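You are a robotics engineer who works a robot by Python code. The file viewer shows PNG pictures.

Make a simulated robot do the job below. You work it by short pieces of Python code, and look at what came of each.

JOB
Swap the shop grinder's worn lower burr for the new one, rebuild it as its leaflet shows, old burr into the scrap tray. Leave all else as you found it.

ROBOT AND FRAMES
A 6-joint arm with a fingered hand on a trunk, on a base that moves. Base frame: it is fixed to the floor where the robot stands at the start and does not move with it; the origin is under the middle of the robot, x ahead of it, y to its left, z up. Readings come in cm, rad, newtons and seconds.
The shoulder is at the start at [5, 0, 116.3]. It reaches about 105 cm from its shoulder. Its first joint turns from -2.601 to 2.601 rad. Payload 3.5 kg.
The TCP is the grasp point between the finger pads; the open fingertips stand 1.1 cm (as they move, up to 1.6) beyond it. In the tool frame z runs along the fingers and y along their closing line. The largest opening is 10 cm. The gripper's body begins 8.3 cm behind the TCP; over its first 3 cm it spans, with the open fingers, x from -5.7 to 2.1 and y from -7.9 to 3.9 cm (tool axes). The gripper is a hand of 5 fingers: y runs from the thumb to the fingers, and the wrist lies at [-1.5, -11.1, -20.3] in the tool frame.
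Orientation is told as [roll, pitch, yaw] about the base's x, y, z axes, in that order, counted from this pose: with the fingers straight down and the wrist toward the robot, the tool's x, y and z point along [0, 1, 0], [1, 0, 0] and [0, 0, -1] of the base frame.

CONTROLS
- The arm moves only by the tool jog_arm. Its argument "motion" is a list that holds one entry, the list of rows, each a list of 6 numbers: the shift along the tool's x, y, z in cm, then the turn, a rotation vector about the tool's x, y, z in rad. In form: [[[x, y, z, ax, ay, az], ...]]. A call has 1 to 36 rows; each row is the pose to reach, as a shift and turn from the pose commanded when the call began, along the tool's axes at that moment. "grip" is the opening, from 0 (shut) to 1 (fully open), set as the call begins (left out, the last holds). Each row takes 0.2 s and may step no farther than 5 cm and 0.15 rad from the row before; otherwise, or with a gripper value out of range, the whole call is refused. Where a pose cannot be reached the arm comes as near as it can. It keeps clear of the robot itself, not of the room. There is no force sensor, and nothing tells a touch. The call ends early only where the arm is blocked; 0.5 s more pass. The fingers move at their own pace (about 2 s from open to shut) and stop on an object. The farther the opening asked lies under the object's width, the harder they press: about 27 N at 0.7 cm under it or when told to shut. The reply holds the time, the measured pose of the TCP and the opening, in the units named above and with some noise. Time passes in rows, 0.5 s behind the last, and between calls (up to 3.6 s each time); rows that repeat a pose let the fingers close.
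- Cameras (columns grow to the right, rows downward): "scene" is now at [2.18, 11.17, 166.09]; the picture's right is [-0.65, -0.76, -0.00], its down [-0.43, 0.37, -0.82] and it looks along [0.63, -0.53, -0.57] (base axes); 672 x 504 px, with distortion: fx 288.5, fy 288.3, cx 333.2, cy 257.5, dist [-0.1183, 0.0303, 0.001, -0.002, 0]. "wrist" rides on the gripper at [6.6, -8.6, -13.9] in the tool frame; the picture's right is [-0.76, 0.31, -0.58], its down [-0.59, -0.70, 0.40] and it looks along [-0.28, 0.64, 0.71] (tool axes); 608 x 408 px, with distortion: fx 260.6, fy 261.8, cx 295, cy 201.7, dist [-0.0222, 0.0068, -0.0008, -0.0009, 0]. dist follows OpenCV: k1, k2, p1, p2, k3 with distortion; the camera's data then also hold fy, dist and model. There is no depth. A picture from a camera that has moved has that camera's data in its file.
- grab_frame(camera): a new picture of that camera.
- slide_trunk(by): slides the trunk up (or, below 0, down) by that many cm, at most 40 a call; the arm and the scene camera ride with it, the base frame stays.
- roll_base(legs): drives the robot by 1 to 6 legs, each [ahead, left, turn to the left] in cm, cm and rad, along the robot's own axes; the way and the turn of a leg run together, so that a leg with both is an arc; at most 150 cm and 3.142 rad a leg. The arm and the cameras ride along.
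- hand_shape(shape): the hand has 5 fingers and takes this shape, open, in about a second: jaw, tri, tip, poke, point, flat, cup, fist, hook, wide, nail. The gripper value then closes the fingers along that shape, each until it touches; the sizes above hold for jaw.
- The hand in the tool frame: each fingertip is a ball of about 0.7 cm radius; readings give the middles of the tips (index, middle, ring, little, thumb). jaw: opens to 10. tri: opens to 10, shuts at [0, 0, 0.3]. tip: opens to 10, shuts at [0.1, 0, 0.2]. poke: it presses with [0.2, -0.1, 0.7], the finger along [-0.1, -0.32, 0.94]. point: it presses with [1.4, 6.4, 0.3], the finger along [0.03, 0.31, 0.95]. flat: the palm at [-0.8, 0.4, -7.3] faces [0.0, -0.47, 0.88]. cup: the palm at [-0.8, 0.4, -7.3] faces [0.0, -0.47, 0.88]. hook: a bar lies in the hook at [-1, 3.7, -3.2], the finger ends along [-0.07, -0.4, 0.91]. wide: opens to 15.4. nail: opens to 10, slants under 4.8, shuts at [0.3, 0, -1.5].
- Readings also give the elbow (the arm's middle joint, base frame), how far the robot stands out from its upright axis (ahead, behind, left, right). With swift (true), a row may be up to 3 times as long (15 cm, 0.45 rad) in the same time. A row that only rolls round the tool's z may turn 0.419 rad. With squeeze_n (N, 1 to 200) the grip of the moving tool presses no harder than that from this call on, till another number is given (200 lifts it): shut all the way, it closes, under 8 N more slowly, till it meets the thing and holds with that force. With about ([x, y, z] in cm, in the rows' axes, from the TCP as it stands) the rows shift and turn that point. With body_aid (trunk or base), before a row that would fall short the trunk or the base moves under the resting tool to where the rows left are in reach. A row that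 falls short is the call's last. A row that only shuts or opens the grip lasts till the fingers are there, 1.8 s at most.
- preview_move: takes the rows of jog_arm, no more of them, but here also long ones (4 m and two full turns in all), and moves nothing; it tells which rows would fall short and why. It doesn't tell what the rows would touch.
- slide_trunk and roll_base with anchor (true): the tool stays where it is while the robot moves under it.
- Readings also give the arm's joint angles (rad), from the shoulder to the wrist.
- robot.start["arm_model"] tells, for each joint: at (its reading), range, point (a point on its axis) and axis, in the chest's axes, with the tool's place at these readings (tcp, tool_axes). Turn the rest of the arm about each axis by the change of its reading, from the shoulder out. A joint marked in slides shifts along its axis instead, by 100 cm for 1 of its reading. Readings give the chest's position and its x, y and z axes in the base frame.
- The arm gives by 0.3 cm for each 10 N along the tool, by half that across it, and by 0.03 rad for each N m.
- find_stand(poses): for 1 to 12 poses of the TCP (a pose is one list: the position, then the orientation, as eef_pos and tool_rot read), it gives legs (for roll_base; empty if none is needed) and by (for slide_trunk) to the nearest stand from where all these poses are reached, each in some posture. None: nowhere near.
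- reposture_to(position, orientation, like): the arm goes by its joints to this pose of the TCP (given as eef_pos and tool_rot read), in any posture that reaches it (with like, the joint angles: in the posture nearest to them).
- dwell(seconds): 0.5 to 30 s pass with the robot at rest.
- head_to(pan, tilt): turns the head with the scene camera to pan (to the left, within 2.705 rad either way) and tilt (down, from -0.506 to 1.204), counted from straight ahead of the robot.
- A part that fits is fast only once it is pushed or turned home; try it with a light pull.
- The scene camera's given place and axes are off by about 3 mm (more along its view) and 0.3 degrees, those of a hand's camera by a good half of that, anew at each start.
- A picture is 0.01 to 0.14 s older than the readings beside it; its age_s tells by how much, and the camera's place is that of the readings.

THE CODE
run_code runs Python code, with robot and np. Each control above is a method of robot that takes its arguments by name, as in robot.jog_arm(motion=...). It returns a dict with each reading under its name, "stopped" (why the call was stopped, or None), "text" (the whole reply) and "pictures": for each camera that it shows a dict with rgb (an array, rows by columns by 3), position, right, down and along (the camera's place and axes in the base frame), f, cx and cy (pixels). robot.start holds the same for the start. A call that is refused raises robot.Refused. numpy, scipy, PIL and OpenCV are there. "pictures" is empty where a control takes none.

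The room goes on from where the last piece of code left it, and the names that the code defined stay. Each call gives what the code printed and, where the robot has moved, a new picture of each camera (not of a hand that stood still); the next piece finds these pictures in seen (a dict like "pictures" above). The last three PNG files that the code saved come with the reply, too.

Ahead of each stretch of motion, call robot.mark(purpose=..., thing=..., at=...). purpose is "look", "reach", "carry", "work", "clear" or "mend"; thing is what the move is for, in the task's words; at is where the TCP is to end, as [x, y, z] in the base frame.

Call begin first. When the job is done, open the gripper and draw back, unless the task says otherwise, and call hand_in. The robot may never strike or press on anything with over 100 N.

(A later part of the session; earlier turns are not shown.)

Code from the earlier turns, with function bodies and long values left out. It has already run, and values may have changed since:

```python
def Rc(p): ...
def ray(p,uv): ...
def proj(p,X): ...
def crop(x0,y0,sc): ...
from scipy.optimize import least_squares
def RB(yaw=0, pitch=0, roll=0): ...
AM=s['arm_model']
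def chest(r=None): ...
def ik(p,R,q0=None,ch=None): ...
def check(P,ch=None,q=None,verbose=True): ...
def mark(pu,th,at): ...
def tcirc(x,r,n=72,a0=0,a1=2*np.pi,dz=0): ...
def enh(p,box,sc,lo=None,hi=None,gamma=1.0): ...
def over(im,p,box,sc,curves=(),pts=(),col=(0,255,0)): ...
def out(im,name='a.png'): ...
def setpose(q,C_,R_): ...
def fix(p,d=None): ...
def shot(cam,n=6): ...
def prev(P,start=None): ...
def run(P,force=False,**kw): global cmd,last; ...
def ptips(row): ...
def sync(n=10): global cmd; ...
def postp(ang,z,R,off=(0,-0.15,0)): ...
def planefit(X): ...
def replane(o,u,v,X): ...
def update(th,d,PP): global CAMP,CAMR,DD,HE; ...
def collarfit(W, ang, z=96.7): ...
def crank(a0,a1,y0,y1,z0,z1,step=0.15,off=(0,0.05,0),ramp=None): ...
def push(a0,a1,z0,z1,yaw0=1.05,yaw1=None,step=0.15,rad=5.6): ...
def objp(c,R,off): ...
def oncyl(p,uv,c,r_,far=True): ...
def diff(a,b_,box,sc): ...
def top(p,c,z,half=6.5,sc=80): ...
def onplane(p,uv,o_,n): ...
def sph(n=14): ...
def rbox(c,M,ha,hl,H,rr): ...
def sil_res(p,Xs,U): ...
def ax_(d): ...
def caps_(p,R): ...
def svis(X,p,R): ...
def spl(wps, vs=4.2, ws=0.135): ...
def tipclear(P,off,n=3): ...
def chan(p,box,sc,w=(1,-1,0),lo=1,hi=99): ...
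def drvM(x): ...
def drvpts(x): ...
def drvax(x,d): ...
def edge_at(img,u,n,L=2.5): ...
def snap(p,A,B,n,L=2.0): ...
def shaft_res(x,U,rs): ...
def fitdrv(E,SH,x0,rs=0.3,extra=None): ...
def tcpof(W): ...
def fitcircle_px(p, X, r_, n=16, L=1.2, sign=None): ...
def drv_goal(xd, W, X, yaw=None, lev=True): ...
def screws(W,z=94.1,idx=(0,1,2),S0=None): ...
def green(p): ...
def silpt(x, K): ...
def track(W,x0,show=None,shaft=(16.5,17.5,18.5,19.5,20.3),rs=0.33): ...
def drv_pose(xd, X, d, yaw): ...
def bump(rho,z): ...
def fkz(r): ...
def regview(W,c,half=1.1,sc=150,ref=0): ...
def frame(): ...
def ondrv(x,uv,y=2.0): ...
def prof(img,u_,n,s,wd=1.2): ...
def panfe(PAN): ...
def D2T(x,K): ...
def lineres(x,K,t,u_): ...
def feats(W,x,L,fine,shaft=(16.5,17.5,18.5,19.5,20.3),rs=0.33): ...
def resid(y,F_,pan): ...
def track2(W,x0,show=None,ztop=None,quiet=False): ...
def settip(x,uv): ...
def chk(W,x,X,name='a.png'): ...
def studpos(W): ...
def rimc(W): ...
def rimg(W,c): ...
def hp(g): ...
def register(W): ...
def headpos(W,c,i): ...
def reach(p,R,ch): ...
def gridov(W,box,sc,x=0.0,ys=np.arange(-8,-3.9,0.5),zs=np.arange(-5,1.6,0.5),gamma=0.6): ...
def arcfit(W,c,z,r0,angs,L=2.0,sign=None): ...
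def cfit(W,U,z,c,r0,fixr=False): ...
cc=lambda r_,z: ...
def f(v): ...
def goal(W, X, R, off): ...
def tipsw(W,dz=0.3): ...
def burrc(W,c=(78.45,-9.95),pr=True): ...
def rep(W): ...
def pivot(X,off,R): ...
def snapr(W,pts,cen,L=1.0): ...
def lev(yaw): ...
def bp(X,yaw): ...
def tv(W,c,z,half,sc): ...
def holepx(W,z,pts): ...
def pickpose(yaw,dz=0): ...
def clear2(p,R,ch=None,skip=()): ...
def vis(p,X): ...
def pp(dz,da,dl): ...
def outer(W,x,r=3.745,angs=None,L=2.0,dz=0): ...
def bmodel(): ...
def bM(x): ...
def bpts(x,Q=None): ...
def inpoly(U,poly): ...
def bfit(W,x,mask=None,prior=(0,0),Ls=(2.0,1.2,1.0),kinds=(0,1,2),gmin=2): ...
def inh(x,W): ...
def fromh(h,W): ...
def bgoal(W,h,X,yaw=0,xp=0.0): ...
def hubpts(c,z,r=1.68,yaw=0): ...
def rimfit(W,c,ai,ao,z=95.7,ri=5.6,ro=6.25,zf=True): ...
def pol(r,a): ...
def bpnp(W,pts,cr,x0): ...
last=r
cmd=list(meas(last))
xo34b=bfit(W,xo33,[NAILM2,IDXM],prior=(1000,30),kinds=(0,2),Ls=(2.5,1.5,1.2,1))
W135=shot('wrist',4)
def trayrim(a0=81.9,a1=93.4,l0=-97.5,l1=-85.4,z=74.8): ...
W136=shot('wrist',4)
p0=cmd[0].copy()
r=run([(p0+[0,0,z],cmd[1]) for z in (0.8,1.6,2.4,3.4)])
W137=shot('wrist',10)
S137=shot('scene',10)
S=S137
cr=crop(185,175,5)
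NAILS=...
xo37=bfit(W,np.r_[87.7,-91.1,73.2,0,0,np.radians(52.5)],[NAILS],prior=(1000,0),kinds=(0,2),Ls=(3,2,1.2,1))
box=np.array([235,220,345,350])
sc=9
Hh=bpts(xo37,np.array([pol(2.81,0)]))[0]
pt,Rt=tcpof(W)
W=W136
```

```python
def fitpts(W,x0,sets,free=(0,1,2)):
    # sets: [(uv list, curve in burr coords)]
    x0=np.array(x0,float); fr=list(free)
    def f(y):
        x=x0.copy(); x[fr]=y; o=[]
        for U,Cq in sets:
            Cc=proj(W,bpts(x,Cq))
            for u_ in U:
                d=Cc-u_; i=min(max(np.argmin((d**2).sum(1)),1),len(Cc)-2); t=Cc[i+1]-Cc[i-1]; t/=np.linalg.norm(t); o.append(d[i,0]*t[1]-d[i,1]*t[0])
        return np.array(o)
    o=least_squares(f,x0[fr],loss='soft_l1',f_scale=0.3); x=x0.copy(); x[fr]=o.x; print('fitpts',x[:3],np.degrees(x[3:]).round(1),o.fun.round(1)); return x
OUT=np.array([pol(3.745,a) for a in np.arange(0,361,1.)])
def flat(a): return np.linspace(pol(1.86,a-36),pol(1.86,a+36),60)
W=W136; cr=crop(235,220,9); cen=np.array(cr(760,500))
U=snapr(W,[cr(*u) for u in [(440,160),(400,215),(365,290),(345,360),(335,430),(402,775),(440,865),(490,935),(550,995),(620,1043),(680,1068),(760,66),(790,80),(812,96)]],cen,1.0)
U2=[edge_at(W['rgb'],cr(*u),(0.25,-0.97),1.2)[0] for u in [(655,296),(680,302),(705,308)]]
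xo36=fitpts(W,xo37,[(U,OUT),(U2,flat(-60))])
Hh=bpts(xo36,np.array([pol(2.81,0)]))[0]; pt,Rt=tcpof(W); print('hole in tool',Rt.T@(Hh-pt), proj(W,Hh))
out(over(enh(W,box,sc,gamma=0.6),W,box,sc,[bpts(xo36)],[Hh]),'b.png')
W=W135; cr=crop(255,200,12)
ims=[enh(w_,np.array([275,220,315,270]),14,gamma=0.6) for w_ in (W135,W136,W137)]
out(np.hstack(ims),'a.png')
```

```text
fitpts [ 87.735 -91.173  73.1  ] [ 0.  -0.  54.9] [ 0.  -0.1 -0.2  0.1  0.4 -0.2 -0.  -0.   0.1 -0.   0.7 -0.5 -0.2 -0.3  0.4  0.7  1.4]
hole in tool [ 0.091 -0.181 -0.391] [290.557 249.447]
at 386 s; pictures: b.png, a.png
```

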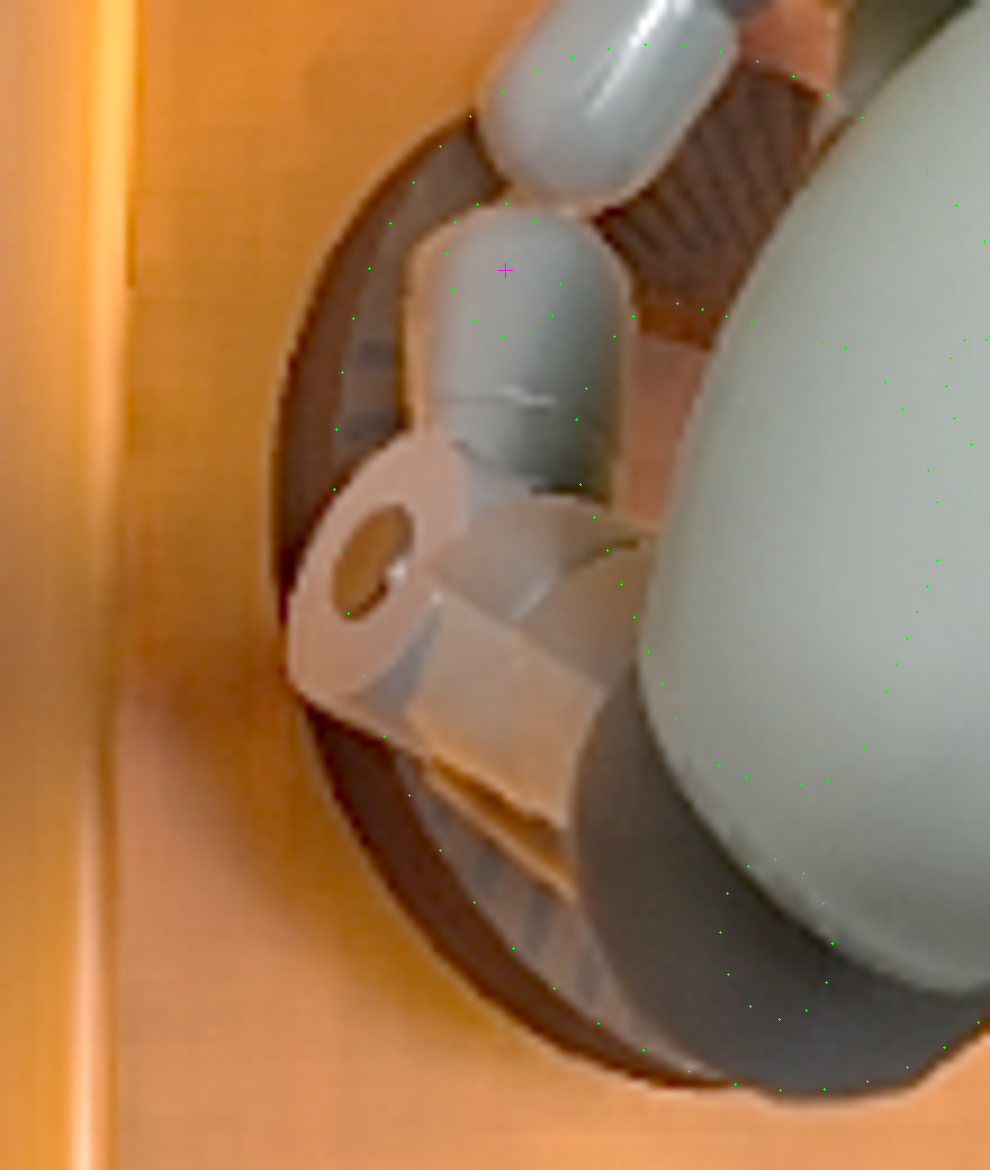

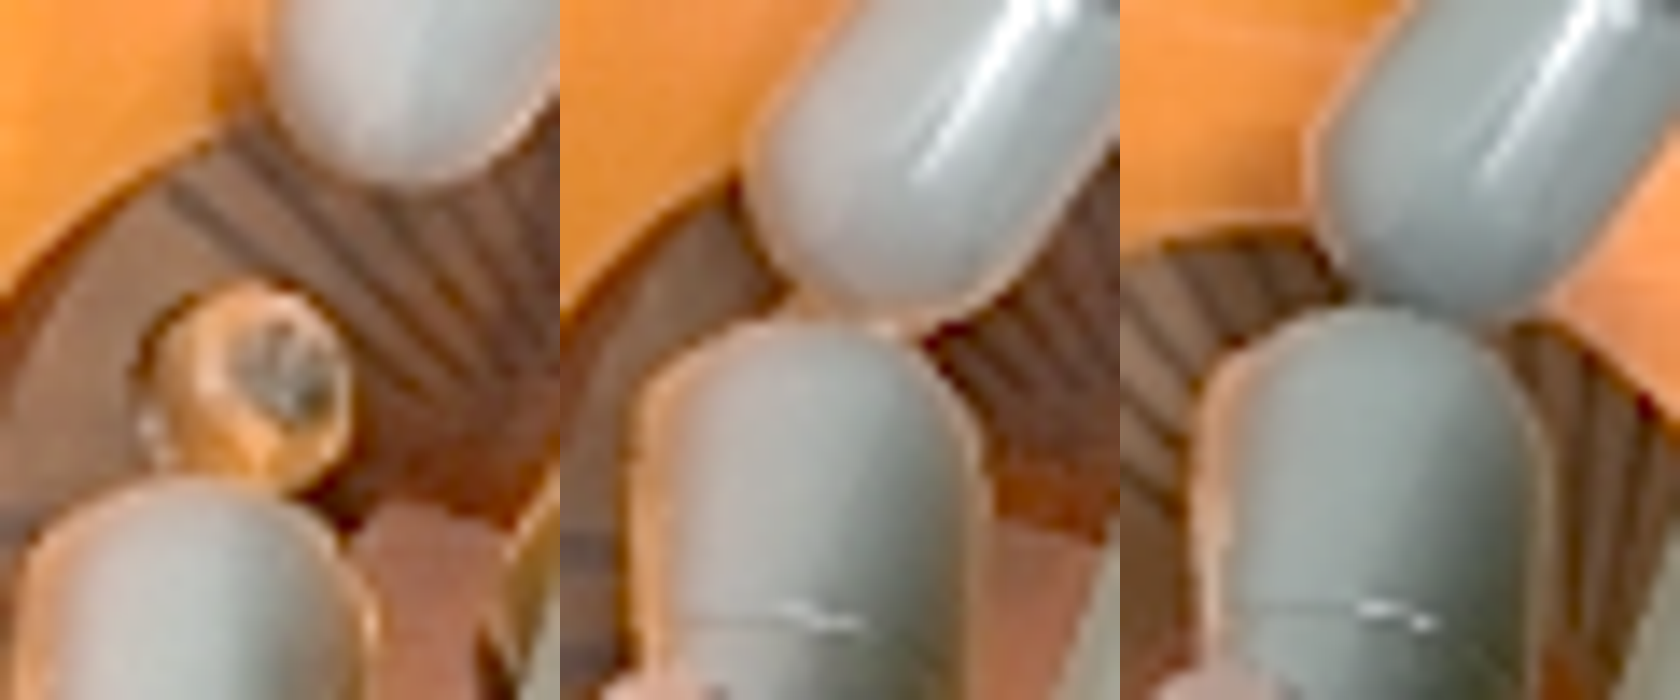

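```python
P=spl([((89.0,-89.0,80),RB(-0.45)),((87.8,-88.5,87),RB(-0.5))],vs=2.5)
mark('carry','burr screw',[77.05,-12.35,94])
r=run(P); print(r['fingertips'])
W138=shot('wrist',10); S138=shot('scene',10)
out(enh(W138,np.array([170,195,330,365]),6.5,gamma=0.6))
S=S138; box=np.array([475,245,535,312]); sc=15
pt,Rt=tcpof(W138)
out(over(enh(S,box,sc,gamma=0.6),S,box,sc,[],[pt+Rt@[0.2,0,0.1]]),'b.png')
```

```text
t 387.8 pos [ 87.868 -88.33   87.03 ] err [0.068 0.17  0.03 ] rerr [-0. -1. -1.] gap 0.08 q [0.714, 1.384, 0.0, 0.251, 0.171, -0.75, -0.279]
[[0.46, 0.64, -1.66], [-0.78, -1.51, -4.02], [-2.3, -1.75, -4.92], [-3.24, -1.61, -5.64], [0.17, -0.93, -1.69]]
at 388 s; pictures: scene, wrist, a.png, b.png
```

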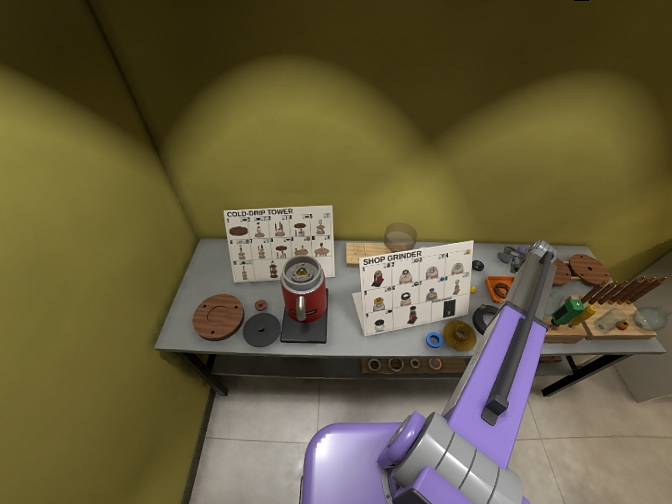

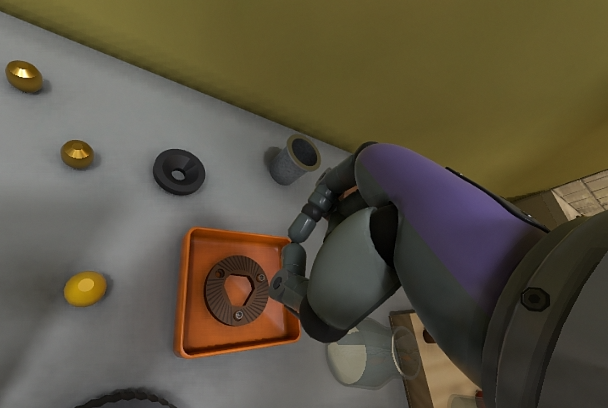

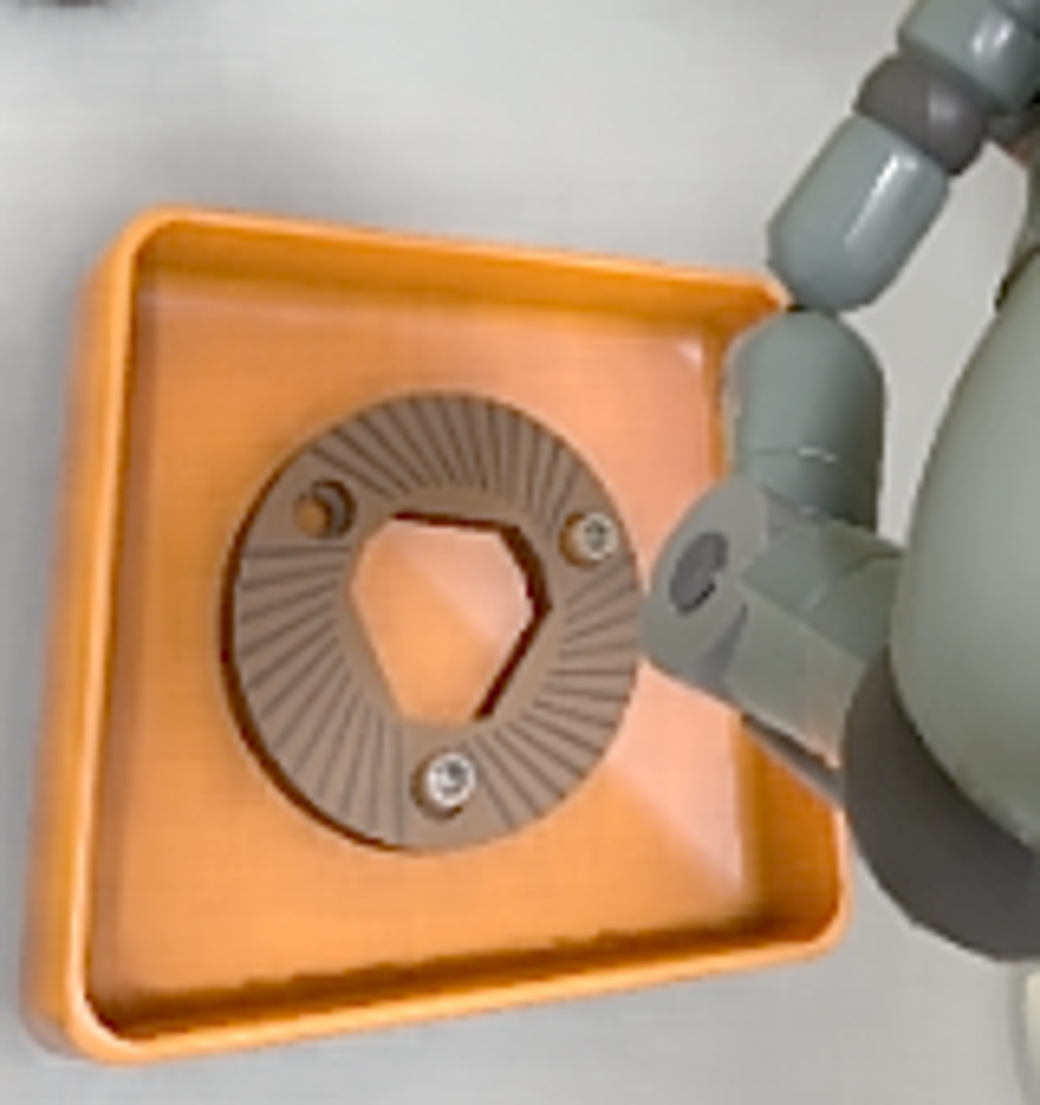

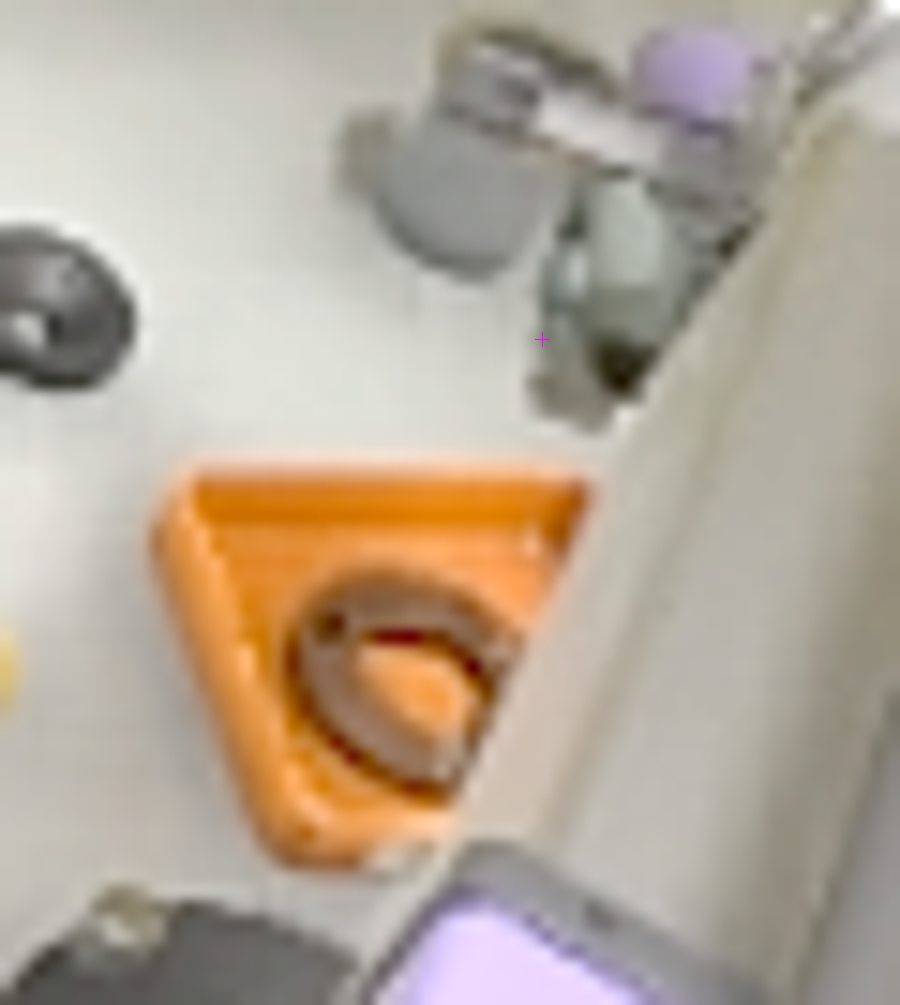

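```python
CS=S138['position']; print(CS, np.array(AM['range']).round(2).tolist())
ch=chest(); sh=ch[0]+ch[1]@np.array([5.04,0.09,0.03])
res=[]
q0=np.array([-0.2,1.8,0,0.05,0.5,-1.2,-1.0])
for a in (58,64,70):
  for l in (-25,-15):
    for z in (125,135,145):
      for yaw in (1.0,1.3,1.6):
        for pit in (0,-0.5,-0.9):
            p=np.array([a,l,z],float);R=RB(yaw,pit)
            rr=reach(p,R,ch)
            if not 48.6<rr<58: continue
            q,bad=ik(p,R,q0)
            if bad: continue
            v=CS-p; d=np.linalg.norm(v); vt=R.T@v/d
            res.append((round(288/d*np.sqrt(1-vt[2]**2),2),a,l,z,yaw,pit,round(d),vt.round(2).tolist(),q.round(2).tolist()))
for r_ in sorted(res,reverse=True)[:25]: print(r_)
print([r_ for r_ in sorted(res,reverse=True) if r_[5]==0][:4])
```

```text
[ 20.109 -21.337 168.75 ] [[-2.57, 2.57], [0.66, 2.41], [0.0, 0.0], [0.0, 0.33], [-2.86, 2.86], [-2.01, 2.01], [-3.0, 3.0]]
(np.float64(5.84), 58, -25, 145, 1.6, -0.5, 45, [0.84, 0.35, -0.41], [0.18, 2.33, 0.0, 0.05, 1.37, -1.99, -0.9])
(np.float64(5.62), 64, -25, 145, 1.6, -0.9, 50, [0.87, 0.43, -0.22], [0.23, 2.13, 0.0, 0.05, 1.68, -1.79, -1.01])
(np.float64(5.46), 58, -15, 145, 1.6, -0.5, 45, [0.84, 0.15, -0.52], [-0.08, 2.33, 0.0, 0.05, 1.21, -1.81, -0.84])
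(np.float64(5.35), 64, -25, 145, 1.6, -0.5, 50, [0.87, 0.31, -0.37], [0.16, 2.26, 0.0, 0.09, 1.33, -1.96, -0.97])
(np.float64(5.31), 64, -15, 145, 1.6, -0.9, 50, [0.88, 0.31, -0.37], [0.01, 2.14, 0.0, 0.04, 1.56, -1.6, -1.01])
(np.float64(5.08), 64, -15, 145, 1.6, -0.5, 50, [0.88, 0.14, -0.46], [-0.06, 2.26, 0.0, 0.09, 1.2, -1.8, -0.91])
(np.float64(5.0), 64, -25, 145, 1.3, -0.5, 50, [0.86, 0.08, -0.5], [0.18, 2.33, 0.0, 0.05, 1.18, -1.78, -0.83])
(np.float64(4.88), 70, -15, 145, 1.6, -0.9, 56, [0.9, 0.28, -0.33], [0.01, 2.08, 0.0, 0.09, 1.56, -1.6, -1.06])
(np.float64(4.75), 70, -25, 145, 1.3, -0.9, 55, [0.89, 0.23, -0.41], [0.23, 2.13, 0.0, 0.04, 1.52, -1.53, -1.01])
(np.float64(4.65), 64, -15, 145, 1.3, -0.5, 50, [0.81, -0.08, -0.58], [-0.08, 2.33, 0.0, 0.05, 1.01, -1.61, -0.74])
(np.float64(4.61), 70, -25, 145, 1.3, -0.5, 55, [0.89, 0.05, -0.46], [0.16, 2.26, 0.0, 0.09, 1.16, -1.74, -0.89])
(np.float64(4.58), 70, -25, 135, 1.6, -0.9, 60, [0.82, 0.49, -0.28], [0.21, 1.91, 0.0, 0.06, 1.62, -1.79, -1.23])
(np.float64(4.52), 64, -25, 135, 1.6, -0.5, 55, [0.79, 0.37, -0.49], [0.16, 2.11, 0.0, 0.04, 1.27, -1.92, -1.12])
(np.float64(4.36), 70, -15, 145, 1.3, -0.9, 56, [0.83, 0.12, -0.54], [0.0, 2.14, 0.0, 0.03, 1.39, -1.34, -0.97])
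(np.float64(4.35), 70, -15, 145, 1.3, -0.5, 56, [0.83, -0.1, -0.54], [-0.07, 2.26, 0.0, 0.09, 1.02, -1.58, -0.81])
(np.float64(4.34), 70, -15, 135, 1.6, -0.9, 61, [0.83, 0.39, -0.41], [0.01, 1.91, 0.0, 0.05, 1.55, -1.6, -1.23])
(np.float64(4.26), 70, -25, 135, 1.6, -0.5, 60, [0.82, 0.34, -0.45], [0.14, 2.06, 0.0, 0.09, 1.25, -1.89, -1.17])
(np.float64(4.23), 70, -25, 145, 1.0, -0.5, 55, [0.79, -0.17, -0.58], [0.12, 2.33, 0.0, 0.05, 0.95, -1.55, -0.71])
(np.float64(4.23), 64, -15, 135, 1.6, -0.5, 56, [0.79, 0.21, -0.57], [-0.07, 2.11, 0.0, 0.03, 1.18, -1.74, -1.05])
(np.float64(4.23), 58, -15, 135, 1.6, 0, 51, [0.74, -0.1, -0.66], [-0.29, 2.29, 0.0, 0.04, 0.68, -1.98, -0.91])
(np.float64(4.23), 58, -15, 135, 1.3, 0, 51, [0.68, -0.32, -0.66], [-0.32, 2.33, 0.0, 0.02, 0.54, -1.87, -0.68])
(np.float64(4.14), 64, -15, 145, 1.0, -0.5, 50, [0.67, -0.28, -0.69], [-0.16, 2.4, 0.0, 0.01, 0.73, -1.46, -0.52])
(np.float64(4.12), 64, -25, 135, 1.3, 0, 55, [0.78, -0.15, -0.61], [-0.03, 2.28, 0.0, 0.05, 0.66, -1.95, -0.89])
(np.float64(4.12), 64, -25, 135, 1.0, 0, 55, [0.7, -0.37, -0.61], [-0.06, 2.32, 0.0, 0.03, 0.52, -1.85, -0.65])
(np.float64(4.11), 64, -15, 135, 1.6, 0, 56, [0.79, -0.09, -0.61], [-0.25, 2.22, 0.0, 0.09, 0.68, -1.95, -0.98])
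[(np.float64(4.23), 58, -15, 135, 1.6, 0, 51, [0.74, -0.1, -0.66], [-0.29, 2.29, 0.0, 0.04, 0.68, -1.98, -0.91]), (np.float64(4.23), 58, -15, 135, 1.3, 0, 51, [0.68, -0.32, -0.66], [-0.32, 2.33, 0.0, 0.02, 0.54, -1.87, -0.68]), (np.float64(4.12), 64, -25, 135, 1.3, 0, 55, [0.78, -0.15, -0.61], [-0.03, 2.28, 0.0, 0.05, 0.66, -1.95, -0.89]), (np.float64(4.12), 64, -25, 135, 1.0, 0, 55, [0.7, -0.37, -0.61], [-0.06, 2.32, 0.0, 0.03, 0.52, -1.85, -0.65])]
at 388 s; pictures: none, as the robot has not moved
```

```python
for yaw,pit in ((1.6,-0.7),(1.4,-0.7),(1.3,-0.8),(1.2,-0.9)):
    RL=RB(yaw,pit)
    P=spl([((86.5,-82,102),RB(-0.35)),((81,-58,117),RB(0.3,-0.2)),((71,-30,134),RB(yaw-0.3,pit*0.8)),((66,-18,140),RL)],vs=4.6,ws=0.145)
    v=CS-P[-1][0]; print(yaw,pit,len(P),(RL.T@v/np.linalg.norm(v)).round(2)); check(P); print(prev(P)[1][:300])
```

```text
1.6 -0.7 21 [ 0.85  0.31 -0.43]
20 / 21 [ 66. -18. 140.] q [ 0.049  2.107  0.     0.055  1.405 -1.734 -1.056]  []
would fall short: row 17, 18, 19, 20, 21 (row 17: the arm would meet the robot's body; short by 4.5 cm and 0.14 rad; the last pose is in reach with the trunk moved by -15.0 cm; with body_aid the robot looks for a place from which the rows are in reach)
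fingertips at the last pose, as now bent (base 
1.4 -0.7 21 [ 0.82  0.19 -0.54]
20 / 21 [ 66. -18. 140.] q [ 0.052  2.152  0.     0.018  1.308 -1.58  -0.977]  []
every row is in reach
fingertips at the last pose, as now bent (base frame): [[57.5, -36.2, 141.7], [57.2, -39.7, 142.2], [58.2, -41.1, 142.6], [58.9, -41.8, 143.2], [57.2, -37.4, 140.7]]
1.3 -0.8 21 [ 0.8   0.18 -0.57]
14 / 21 [ 75.006 -40.318 128.03 ] q [ 0.413  2.     0.    -0.004  0.989 -1.416 -0.961] BAD [3]
15 / 21 [ 73.599 -36.667 130.218] q [ 0.373  2.032  0.    -0.011  1.057 -1.437 -0.971] BAD [3]
16 / 21 [ 72.165 -32.99  132.344] q [ 0.325  2.062  0.    -0.017  1.121 -1.449 -0.981] BAD [3]
17 / 21 [ 70.716 -29.274 134.391] q [ 0.27   2.089  0.    -0.02   1.181 -1.455 -0.987] BAD [3]
18 / 21 [ 69.205 -25.531 136.34 ] q [ 0.208  2.11   0.    -0.019  1.239 -1.462 -0.978] BAD [3]
19 / 21 [ 67.624 -21.772 138.202] q [ 0.139  2.127  0.    -0.017  1.292 -1.459 -0.974] BAD [3]
20 / 21 [ 66. -18. 140.] q [ 0.064  2.139  0.    -0.013  1.342 -1.449 -0.975] BAD [3]
would fall short: row 15, 16, 17, 18, 19, 20, 21 (row 15: joint 3 at its end (1 is at the shoulder); short by 1.3 cm and 0.017 rad; the last pose is in reach with the trunk moved by -5.0 cm; with body_aid the robot looks for a place from which the rows are in reach)
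fingertips at the last pose, as n
1.2 -0.9 21 [ 0.77  0.19 -0.61]
13 / 21 [ 76.373 -43.954 125.792] q [ 0.449  1.96   0.    -0.008  0.928 -1.326 -0.931] BAD [3]
14 / 21 [ 75.006 -40.318 128.03 ] q [ 0.416  1.993  0.    -0.021  1.001 -1.337 -0.943] BAD [3]
15 / 21 [ 73.599 -36.667 130.218] q [ 0.375  2.025  0.    -0.032  1.071 -1.341 -0.954] BAD [3]
16 / 21 [ 72.165 -32.99  132.344] q [ 0.327  2.054  0.    -0.042  1.136 -1.336 -0.965] BAD [3]
17 / 21 [ 70.716 -29.274 134.391] q [ 0.271  2.08   0.    -0.048  1.197 -1.327 -0.975] BAD [3]
18 / 21 [ 69.205 -25.531 136.34 ] q [ 0.21   2.099  0.    -0.049  1.259 -1.329 -0.973] BAD [3]
19 / 21 [ 67.624 -21.772 138.202] q [ 0.14   2.114  0.    -0.048  1.318 -1.322 -0.977] BAD [3]
20 / 21 [ 66. -18. 140.] q [ 0.064  2.125  0.    -0.045  1.373 -1.308 -0.988] BAD [3]
would fall short: row 14, 15, 16, 17, 18, 19, 20, 21 (row 14: joint 3 at its end (1 is at the shoulder); short by 2.4 cm and 0.052 rad; the last pose is in reach with the trunk moved by -10.0 cm; with body_aid the robot looks for a place from which the rows are in reach)
fingertips at the last pose,
at 388 s; pictures: scene, wrist
```

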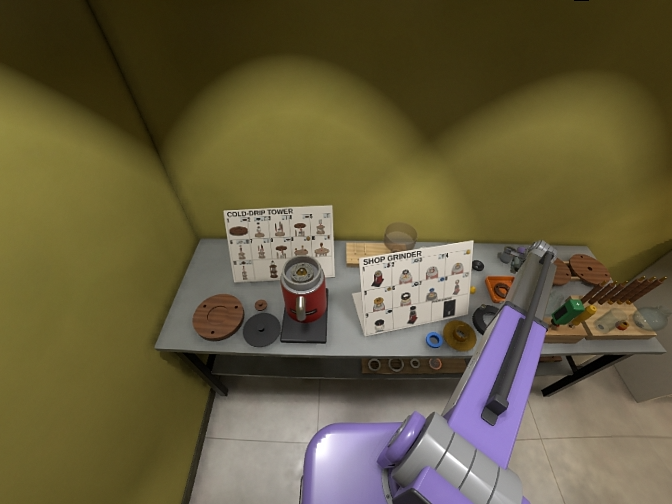

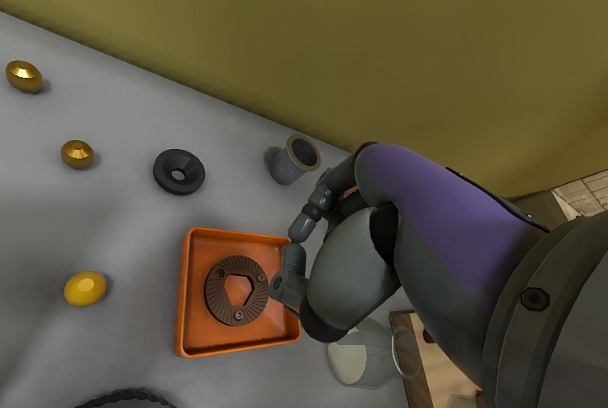

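```python
RL=RB(1.4,-0.7)
P=spl([((86.5,-82,102),RB(-0.35)),((81,-58,117),RB(0.3,-0.2)),((71,-30,134),RB(1.1,-0.56)),((66,-18,140),RL)],vs=4.6,ws=0.145)
print(sorted(clear2(p,R)[0] for p,R in P)[:2])
mark('look','burr screw',P[-1][0])
r=run(P); print(r['fingertips'])
S139=shot('scene',16); W139=shot('wrist',6)
pt,Rt=tcpof(W139); S=S139; u=proj(S,pt); print(u)
box=np.array([int(u[0])-25,int(u[1])-30,int(u[0])+35,int(u[1])+20]); sc=18
out(enh(S,box,sc,gamma=0.7),'a.png')
out(over(enh(S,box,sc,gamma=0.7),S,box,sc,[[pt+Rt@[0.15,-0.1,z] for z in np.arange(-0.9,0.5,0.1)]],[pt+Rt@np.array(t) for t in np.array(last['fingertips'])[[0,4]]]),'b.png')
```

```text
[(10.5, 'shop', 'index'), (11.1, 'shop', 'cam')]
t 393.1 pos [ 66.115 -17.961 140.33 ] err [0.115 0.039 0.33 ] rerr [ 1. -2. -1.] gap 0.0 q [0.051, 2.154, 0.0, 0.023, 1.307, -1.58, -0.974]
[[0.5, 0.66, -1.72], [-0.81, -1.46, -4.16], [-2.3, -1.89, -4.91], [-3.31, -1.69, -5.67], [0.31, -1.06, -1.49]]
[320.838 169.212]
at 393 s; pictures: scene, wrist, a.png, b.png
```

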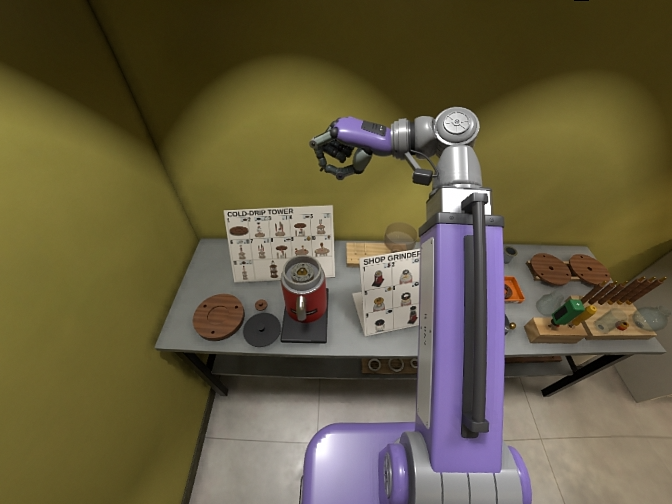

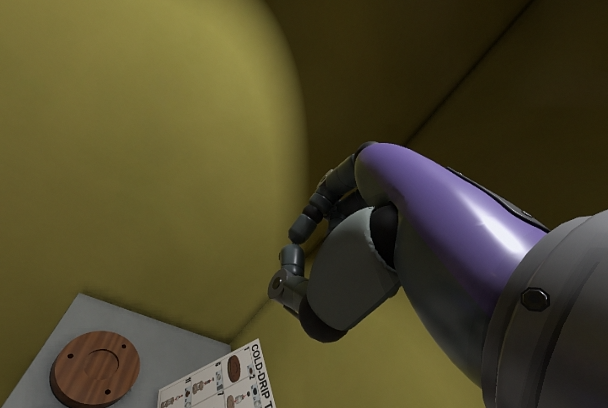

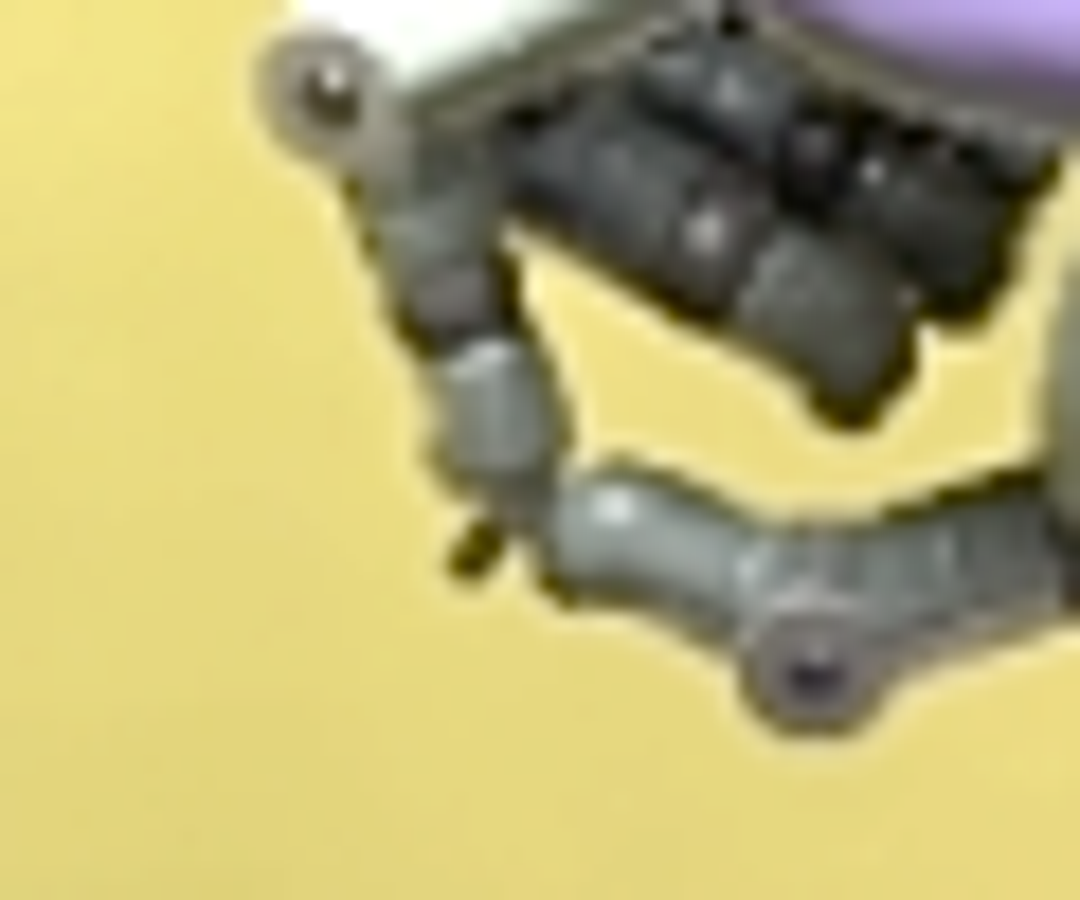

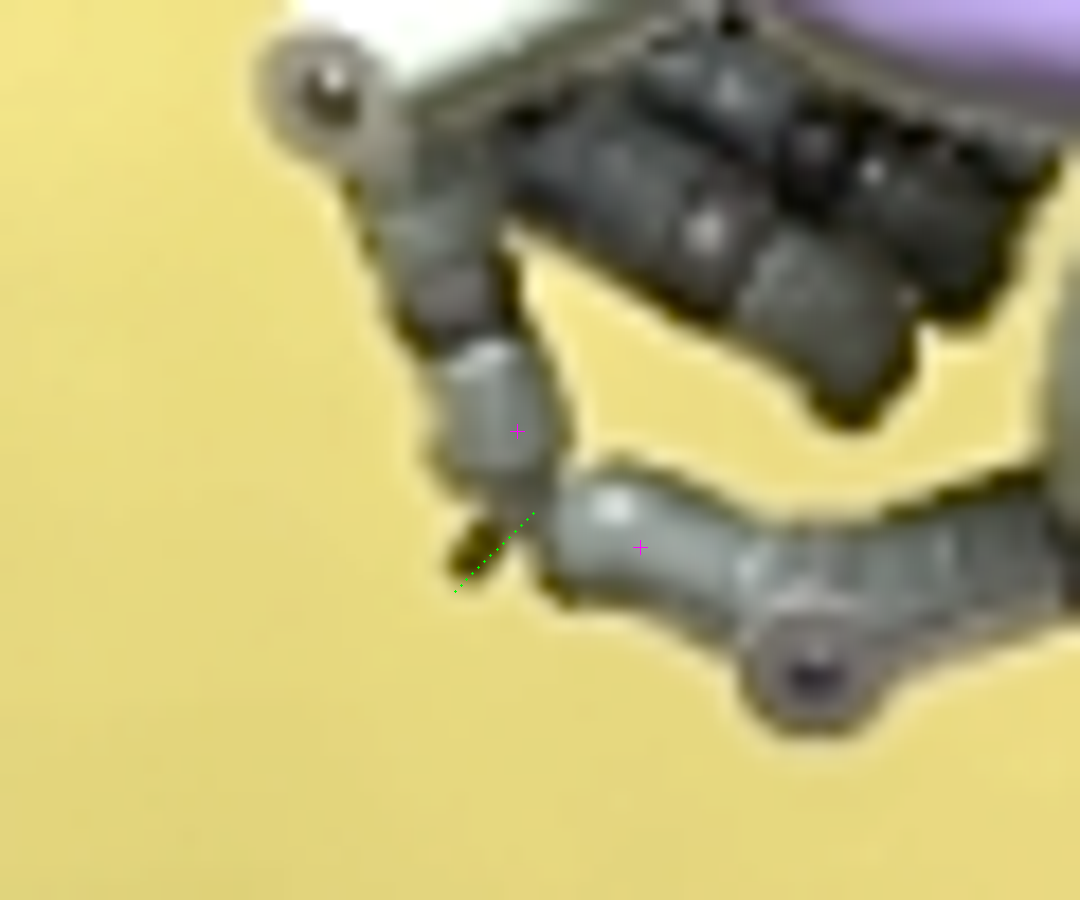

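```python
cr=crop(box[0],box[1],18); dofs=np.array([15,12])
def sidept(u,x_=0.35):
    o,d=ray(S139,cr(u[0]+dofs[0],u[1]+dofs[1])); o=Rt.T@(o-pt); d=Rt.T@d; return (o+d*(x_-o[0])/d[0]).round(2)
for nm,u,x_ in (('icorner',(430,462),.35),('idip',(398,335),.35),('imid',(345,190),.35),('ipip',(258,95),1.2),('tcorner',(560,603),.3),('tmid',(735,665),.3),('tip',(762,712),1.1),('tip2',(830,740),1.1),('tprox',(1050,625),.3),('screwtip',(458,575),.1)): print(nm,sidept(u,x_))
SO=np.array([0.10,-0.16,-0.40])   # screw axis where it meets the nails' level
GB=np.array([78.45,-9.93,94.35])
YA=1.2; RP_=RB(YA)
Hh=GB+pol(2.81,0)
g=Hh+[0,0,3.2]-RP_@SO
P=spl([((73,-14,122),RB(1.3,-0.35)),((80,-10.5,105),RB(1.22,-0.05)),(g,RP_)],vs=4.4)
check(P+[(g-[0,0,3.2],RP_)]); print(prev(P+[(g-[0,0,3.2],RP_)]),len(P))
```

```text
icorner [ 0.35  0.84 -0.72]
idip [ 0.35  1.93 -1.6 ]
imid [ 0.35  3.24 -2.45]
ipip [ 1.2   4.55 -3.13]
tcorner [ 0.3  -1.1  -0.39]
tmid [ 0.3  -2.81 -1.15]
tip [ 1.1  -3.12 -1.43]
tip2 [ 1.1  -3.81 -1.69]
tprox [ 0.3  -4.68 -3.85]
screwtip [ 0.1  -0.22  0.26]
11 / 12 [81.411 -9.817 93.95 ] q [-0.277  1.459  0.     0.115  0.563 -1.093 -1.073]  []
(True, 'every row is in reach\nfingertips at the last pose, as now bent (base frame): [[75.3, -31.8, 95.7], [75.0, -34.2, 98.2], [75.9, -35.4, 98.9], [76.9, -35.9, 99.7], [74.5, -33.2, 95.5]]') 11
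at 393 s; pictures: scene, wrist
```

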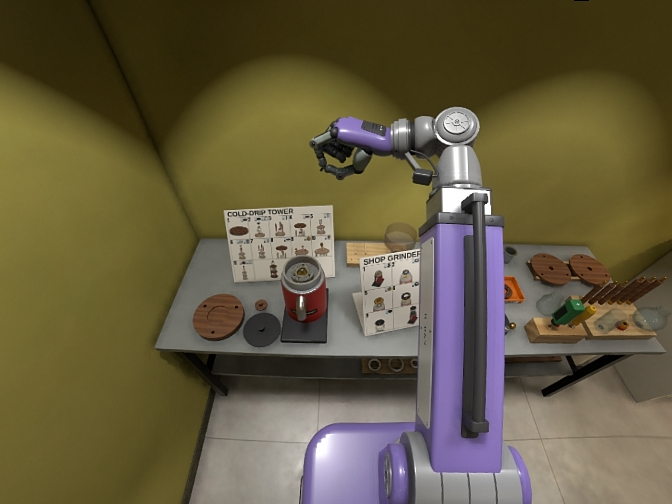

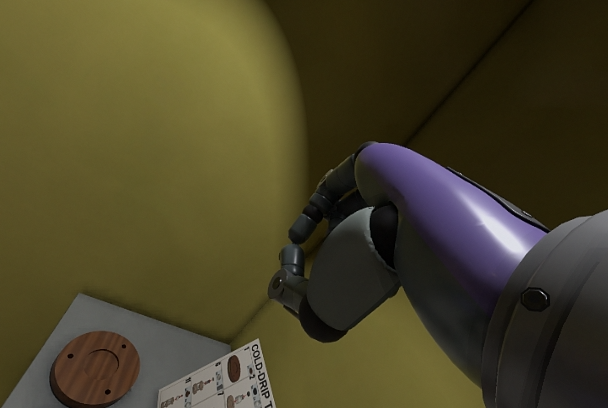

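```python
mark('carry','burr screw',g-[0,0,3.2])
r=run(P); print(r['fingertips'])
W140=shot('wrist',8); W=W140
box=np.array([170,160,400,400]); sc=5
out(over(enh(W,box,sc,gamma=0.7),W,box,sc,[bpts(np.r_[GB,0,0,0]),tcirc([78.45,-9.93,95.6,0,0],5.62),tcirc([78.45,-9.93,95.6,0,0],6.23)]))
```

```text
t 396.6 pos [81.594 -9.694 97.2  ] err [0.183 0.123 0.05 ] rerr [-3. -1. -1.] gap 0.0 q [-0.279, 1.513, 0.0, 0.115, 0.545, -1.136, -1.038]
[[0.53, 0.28, -1.7], [-0.78, -1.54, -4.57], [-2.28, -1.93, -5.3], [-3.21, -1.76, -6.02], [0.2, -0.66, -1.64]]
at 397 s; pictures: scene, wrist, a.png
```

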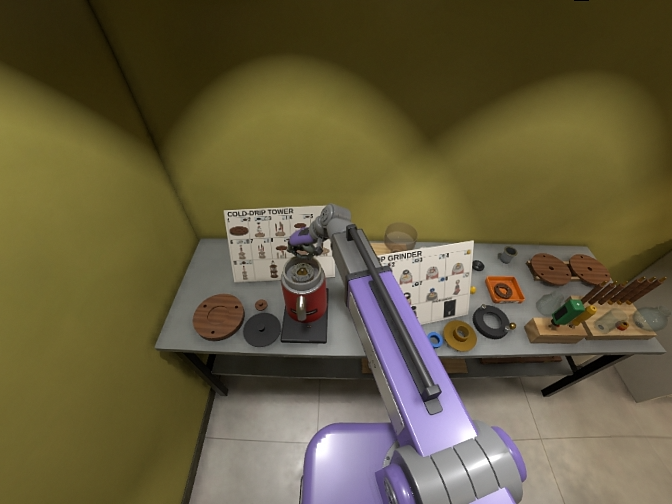

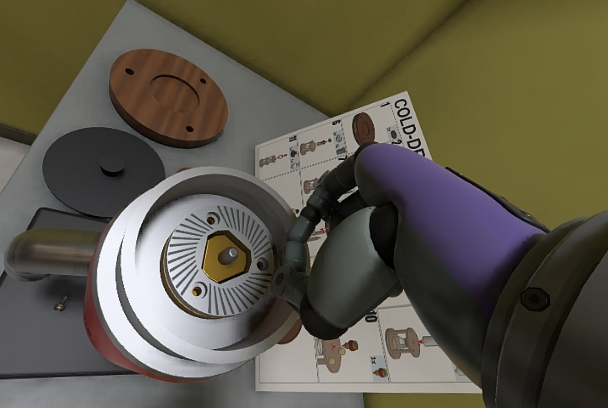

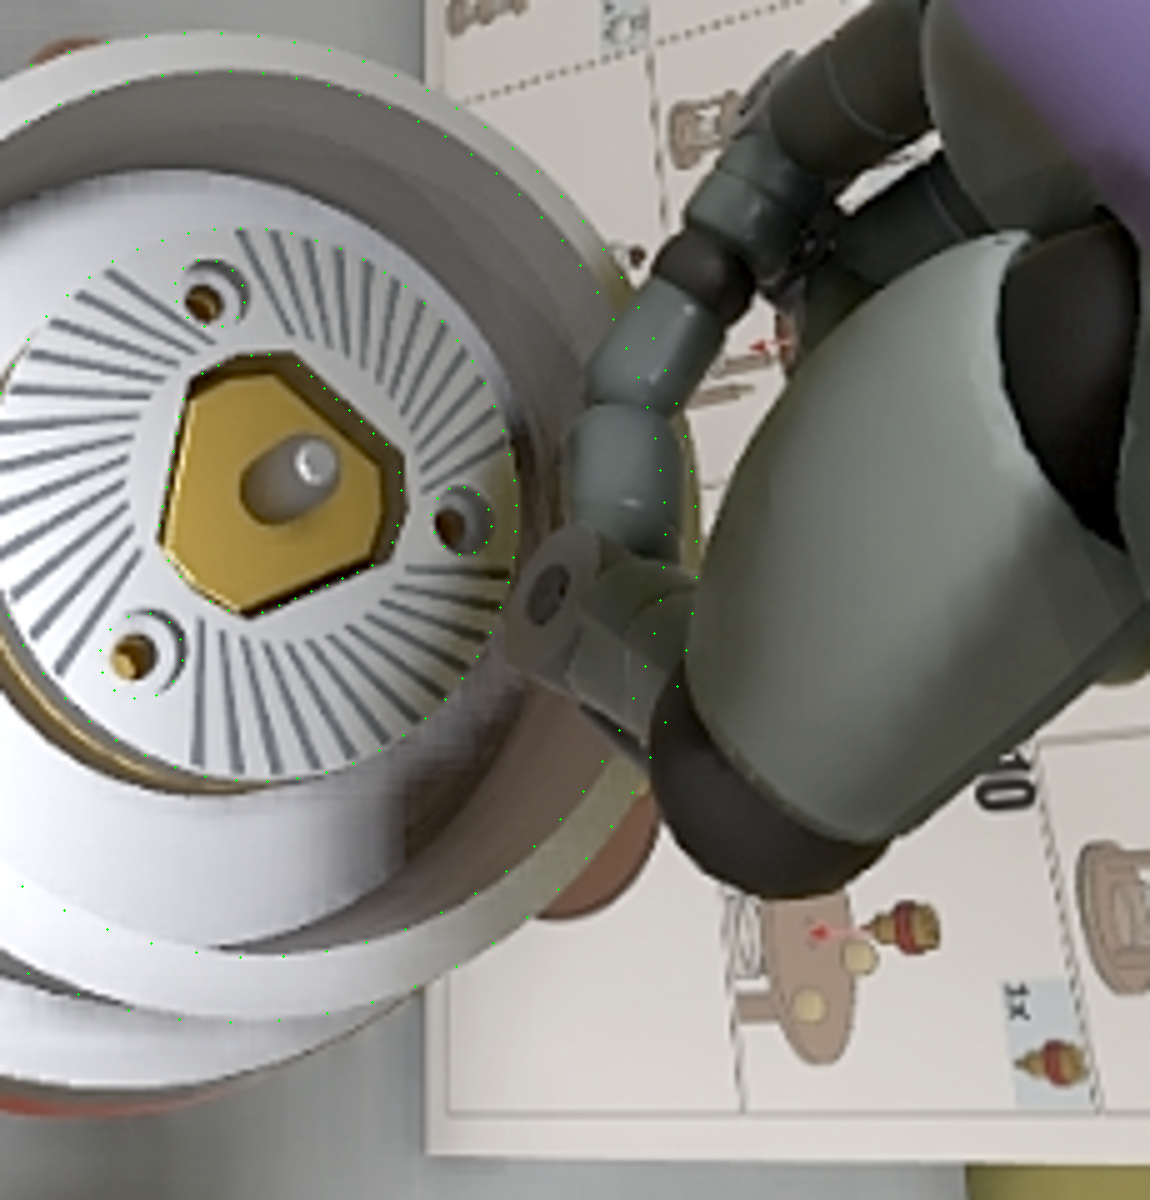

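```python
W140=shot('wrist',16); S140=shot('scene',16); W=W140
out(enh(W,np.array([35,280,90,325]),20,gamma=0.7))
out(enh(S140,np.array([262,285,345,355]),13,gamma=0.6),'b.png')
out(enh(W,np.array([0,190,160,400]),5.5,gamma=0.6),'c.png')
```

```text
at 397 s; pictures: a.png, b.png, c.png
```

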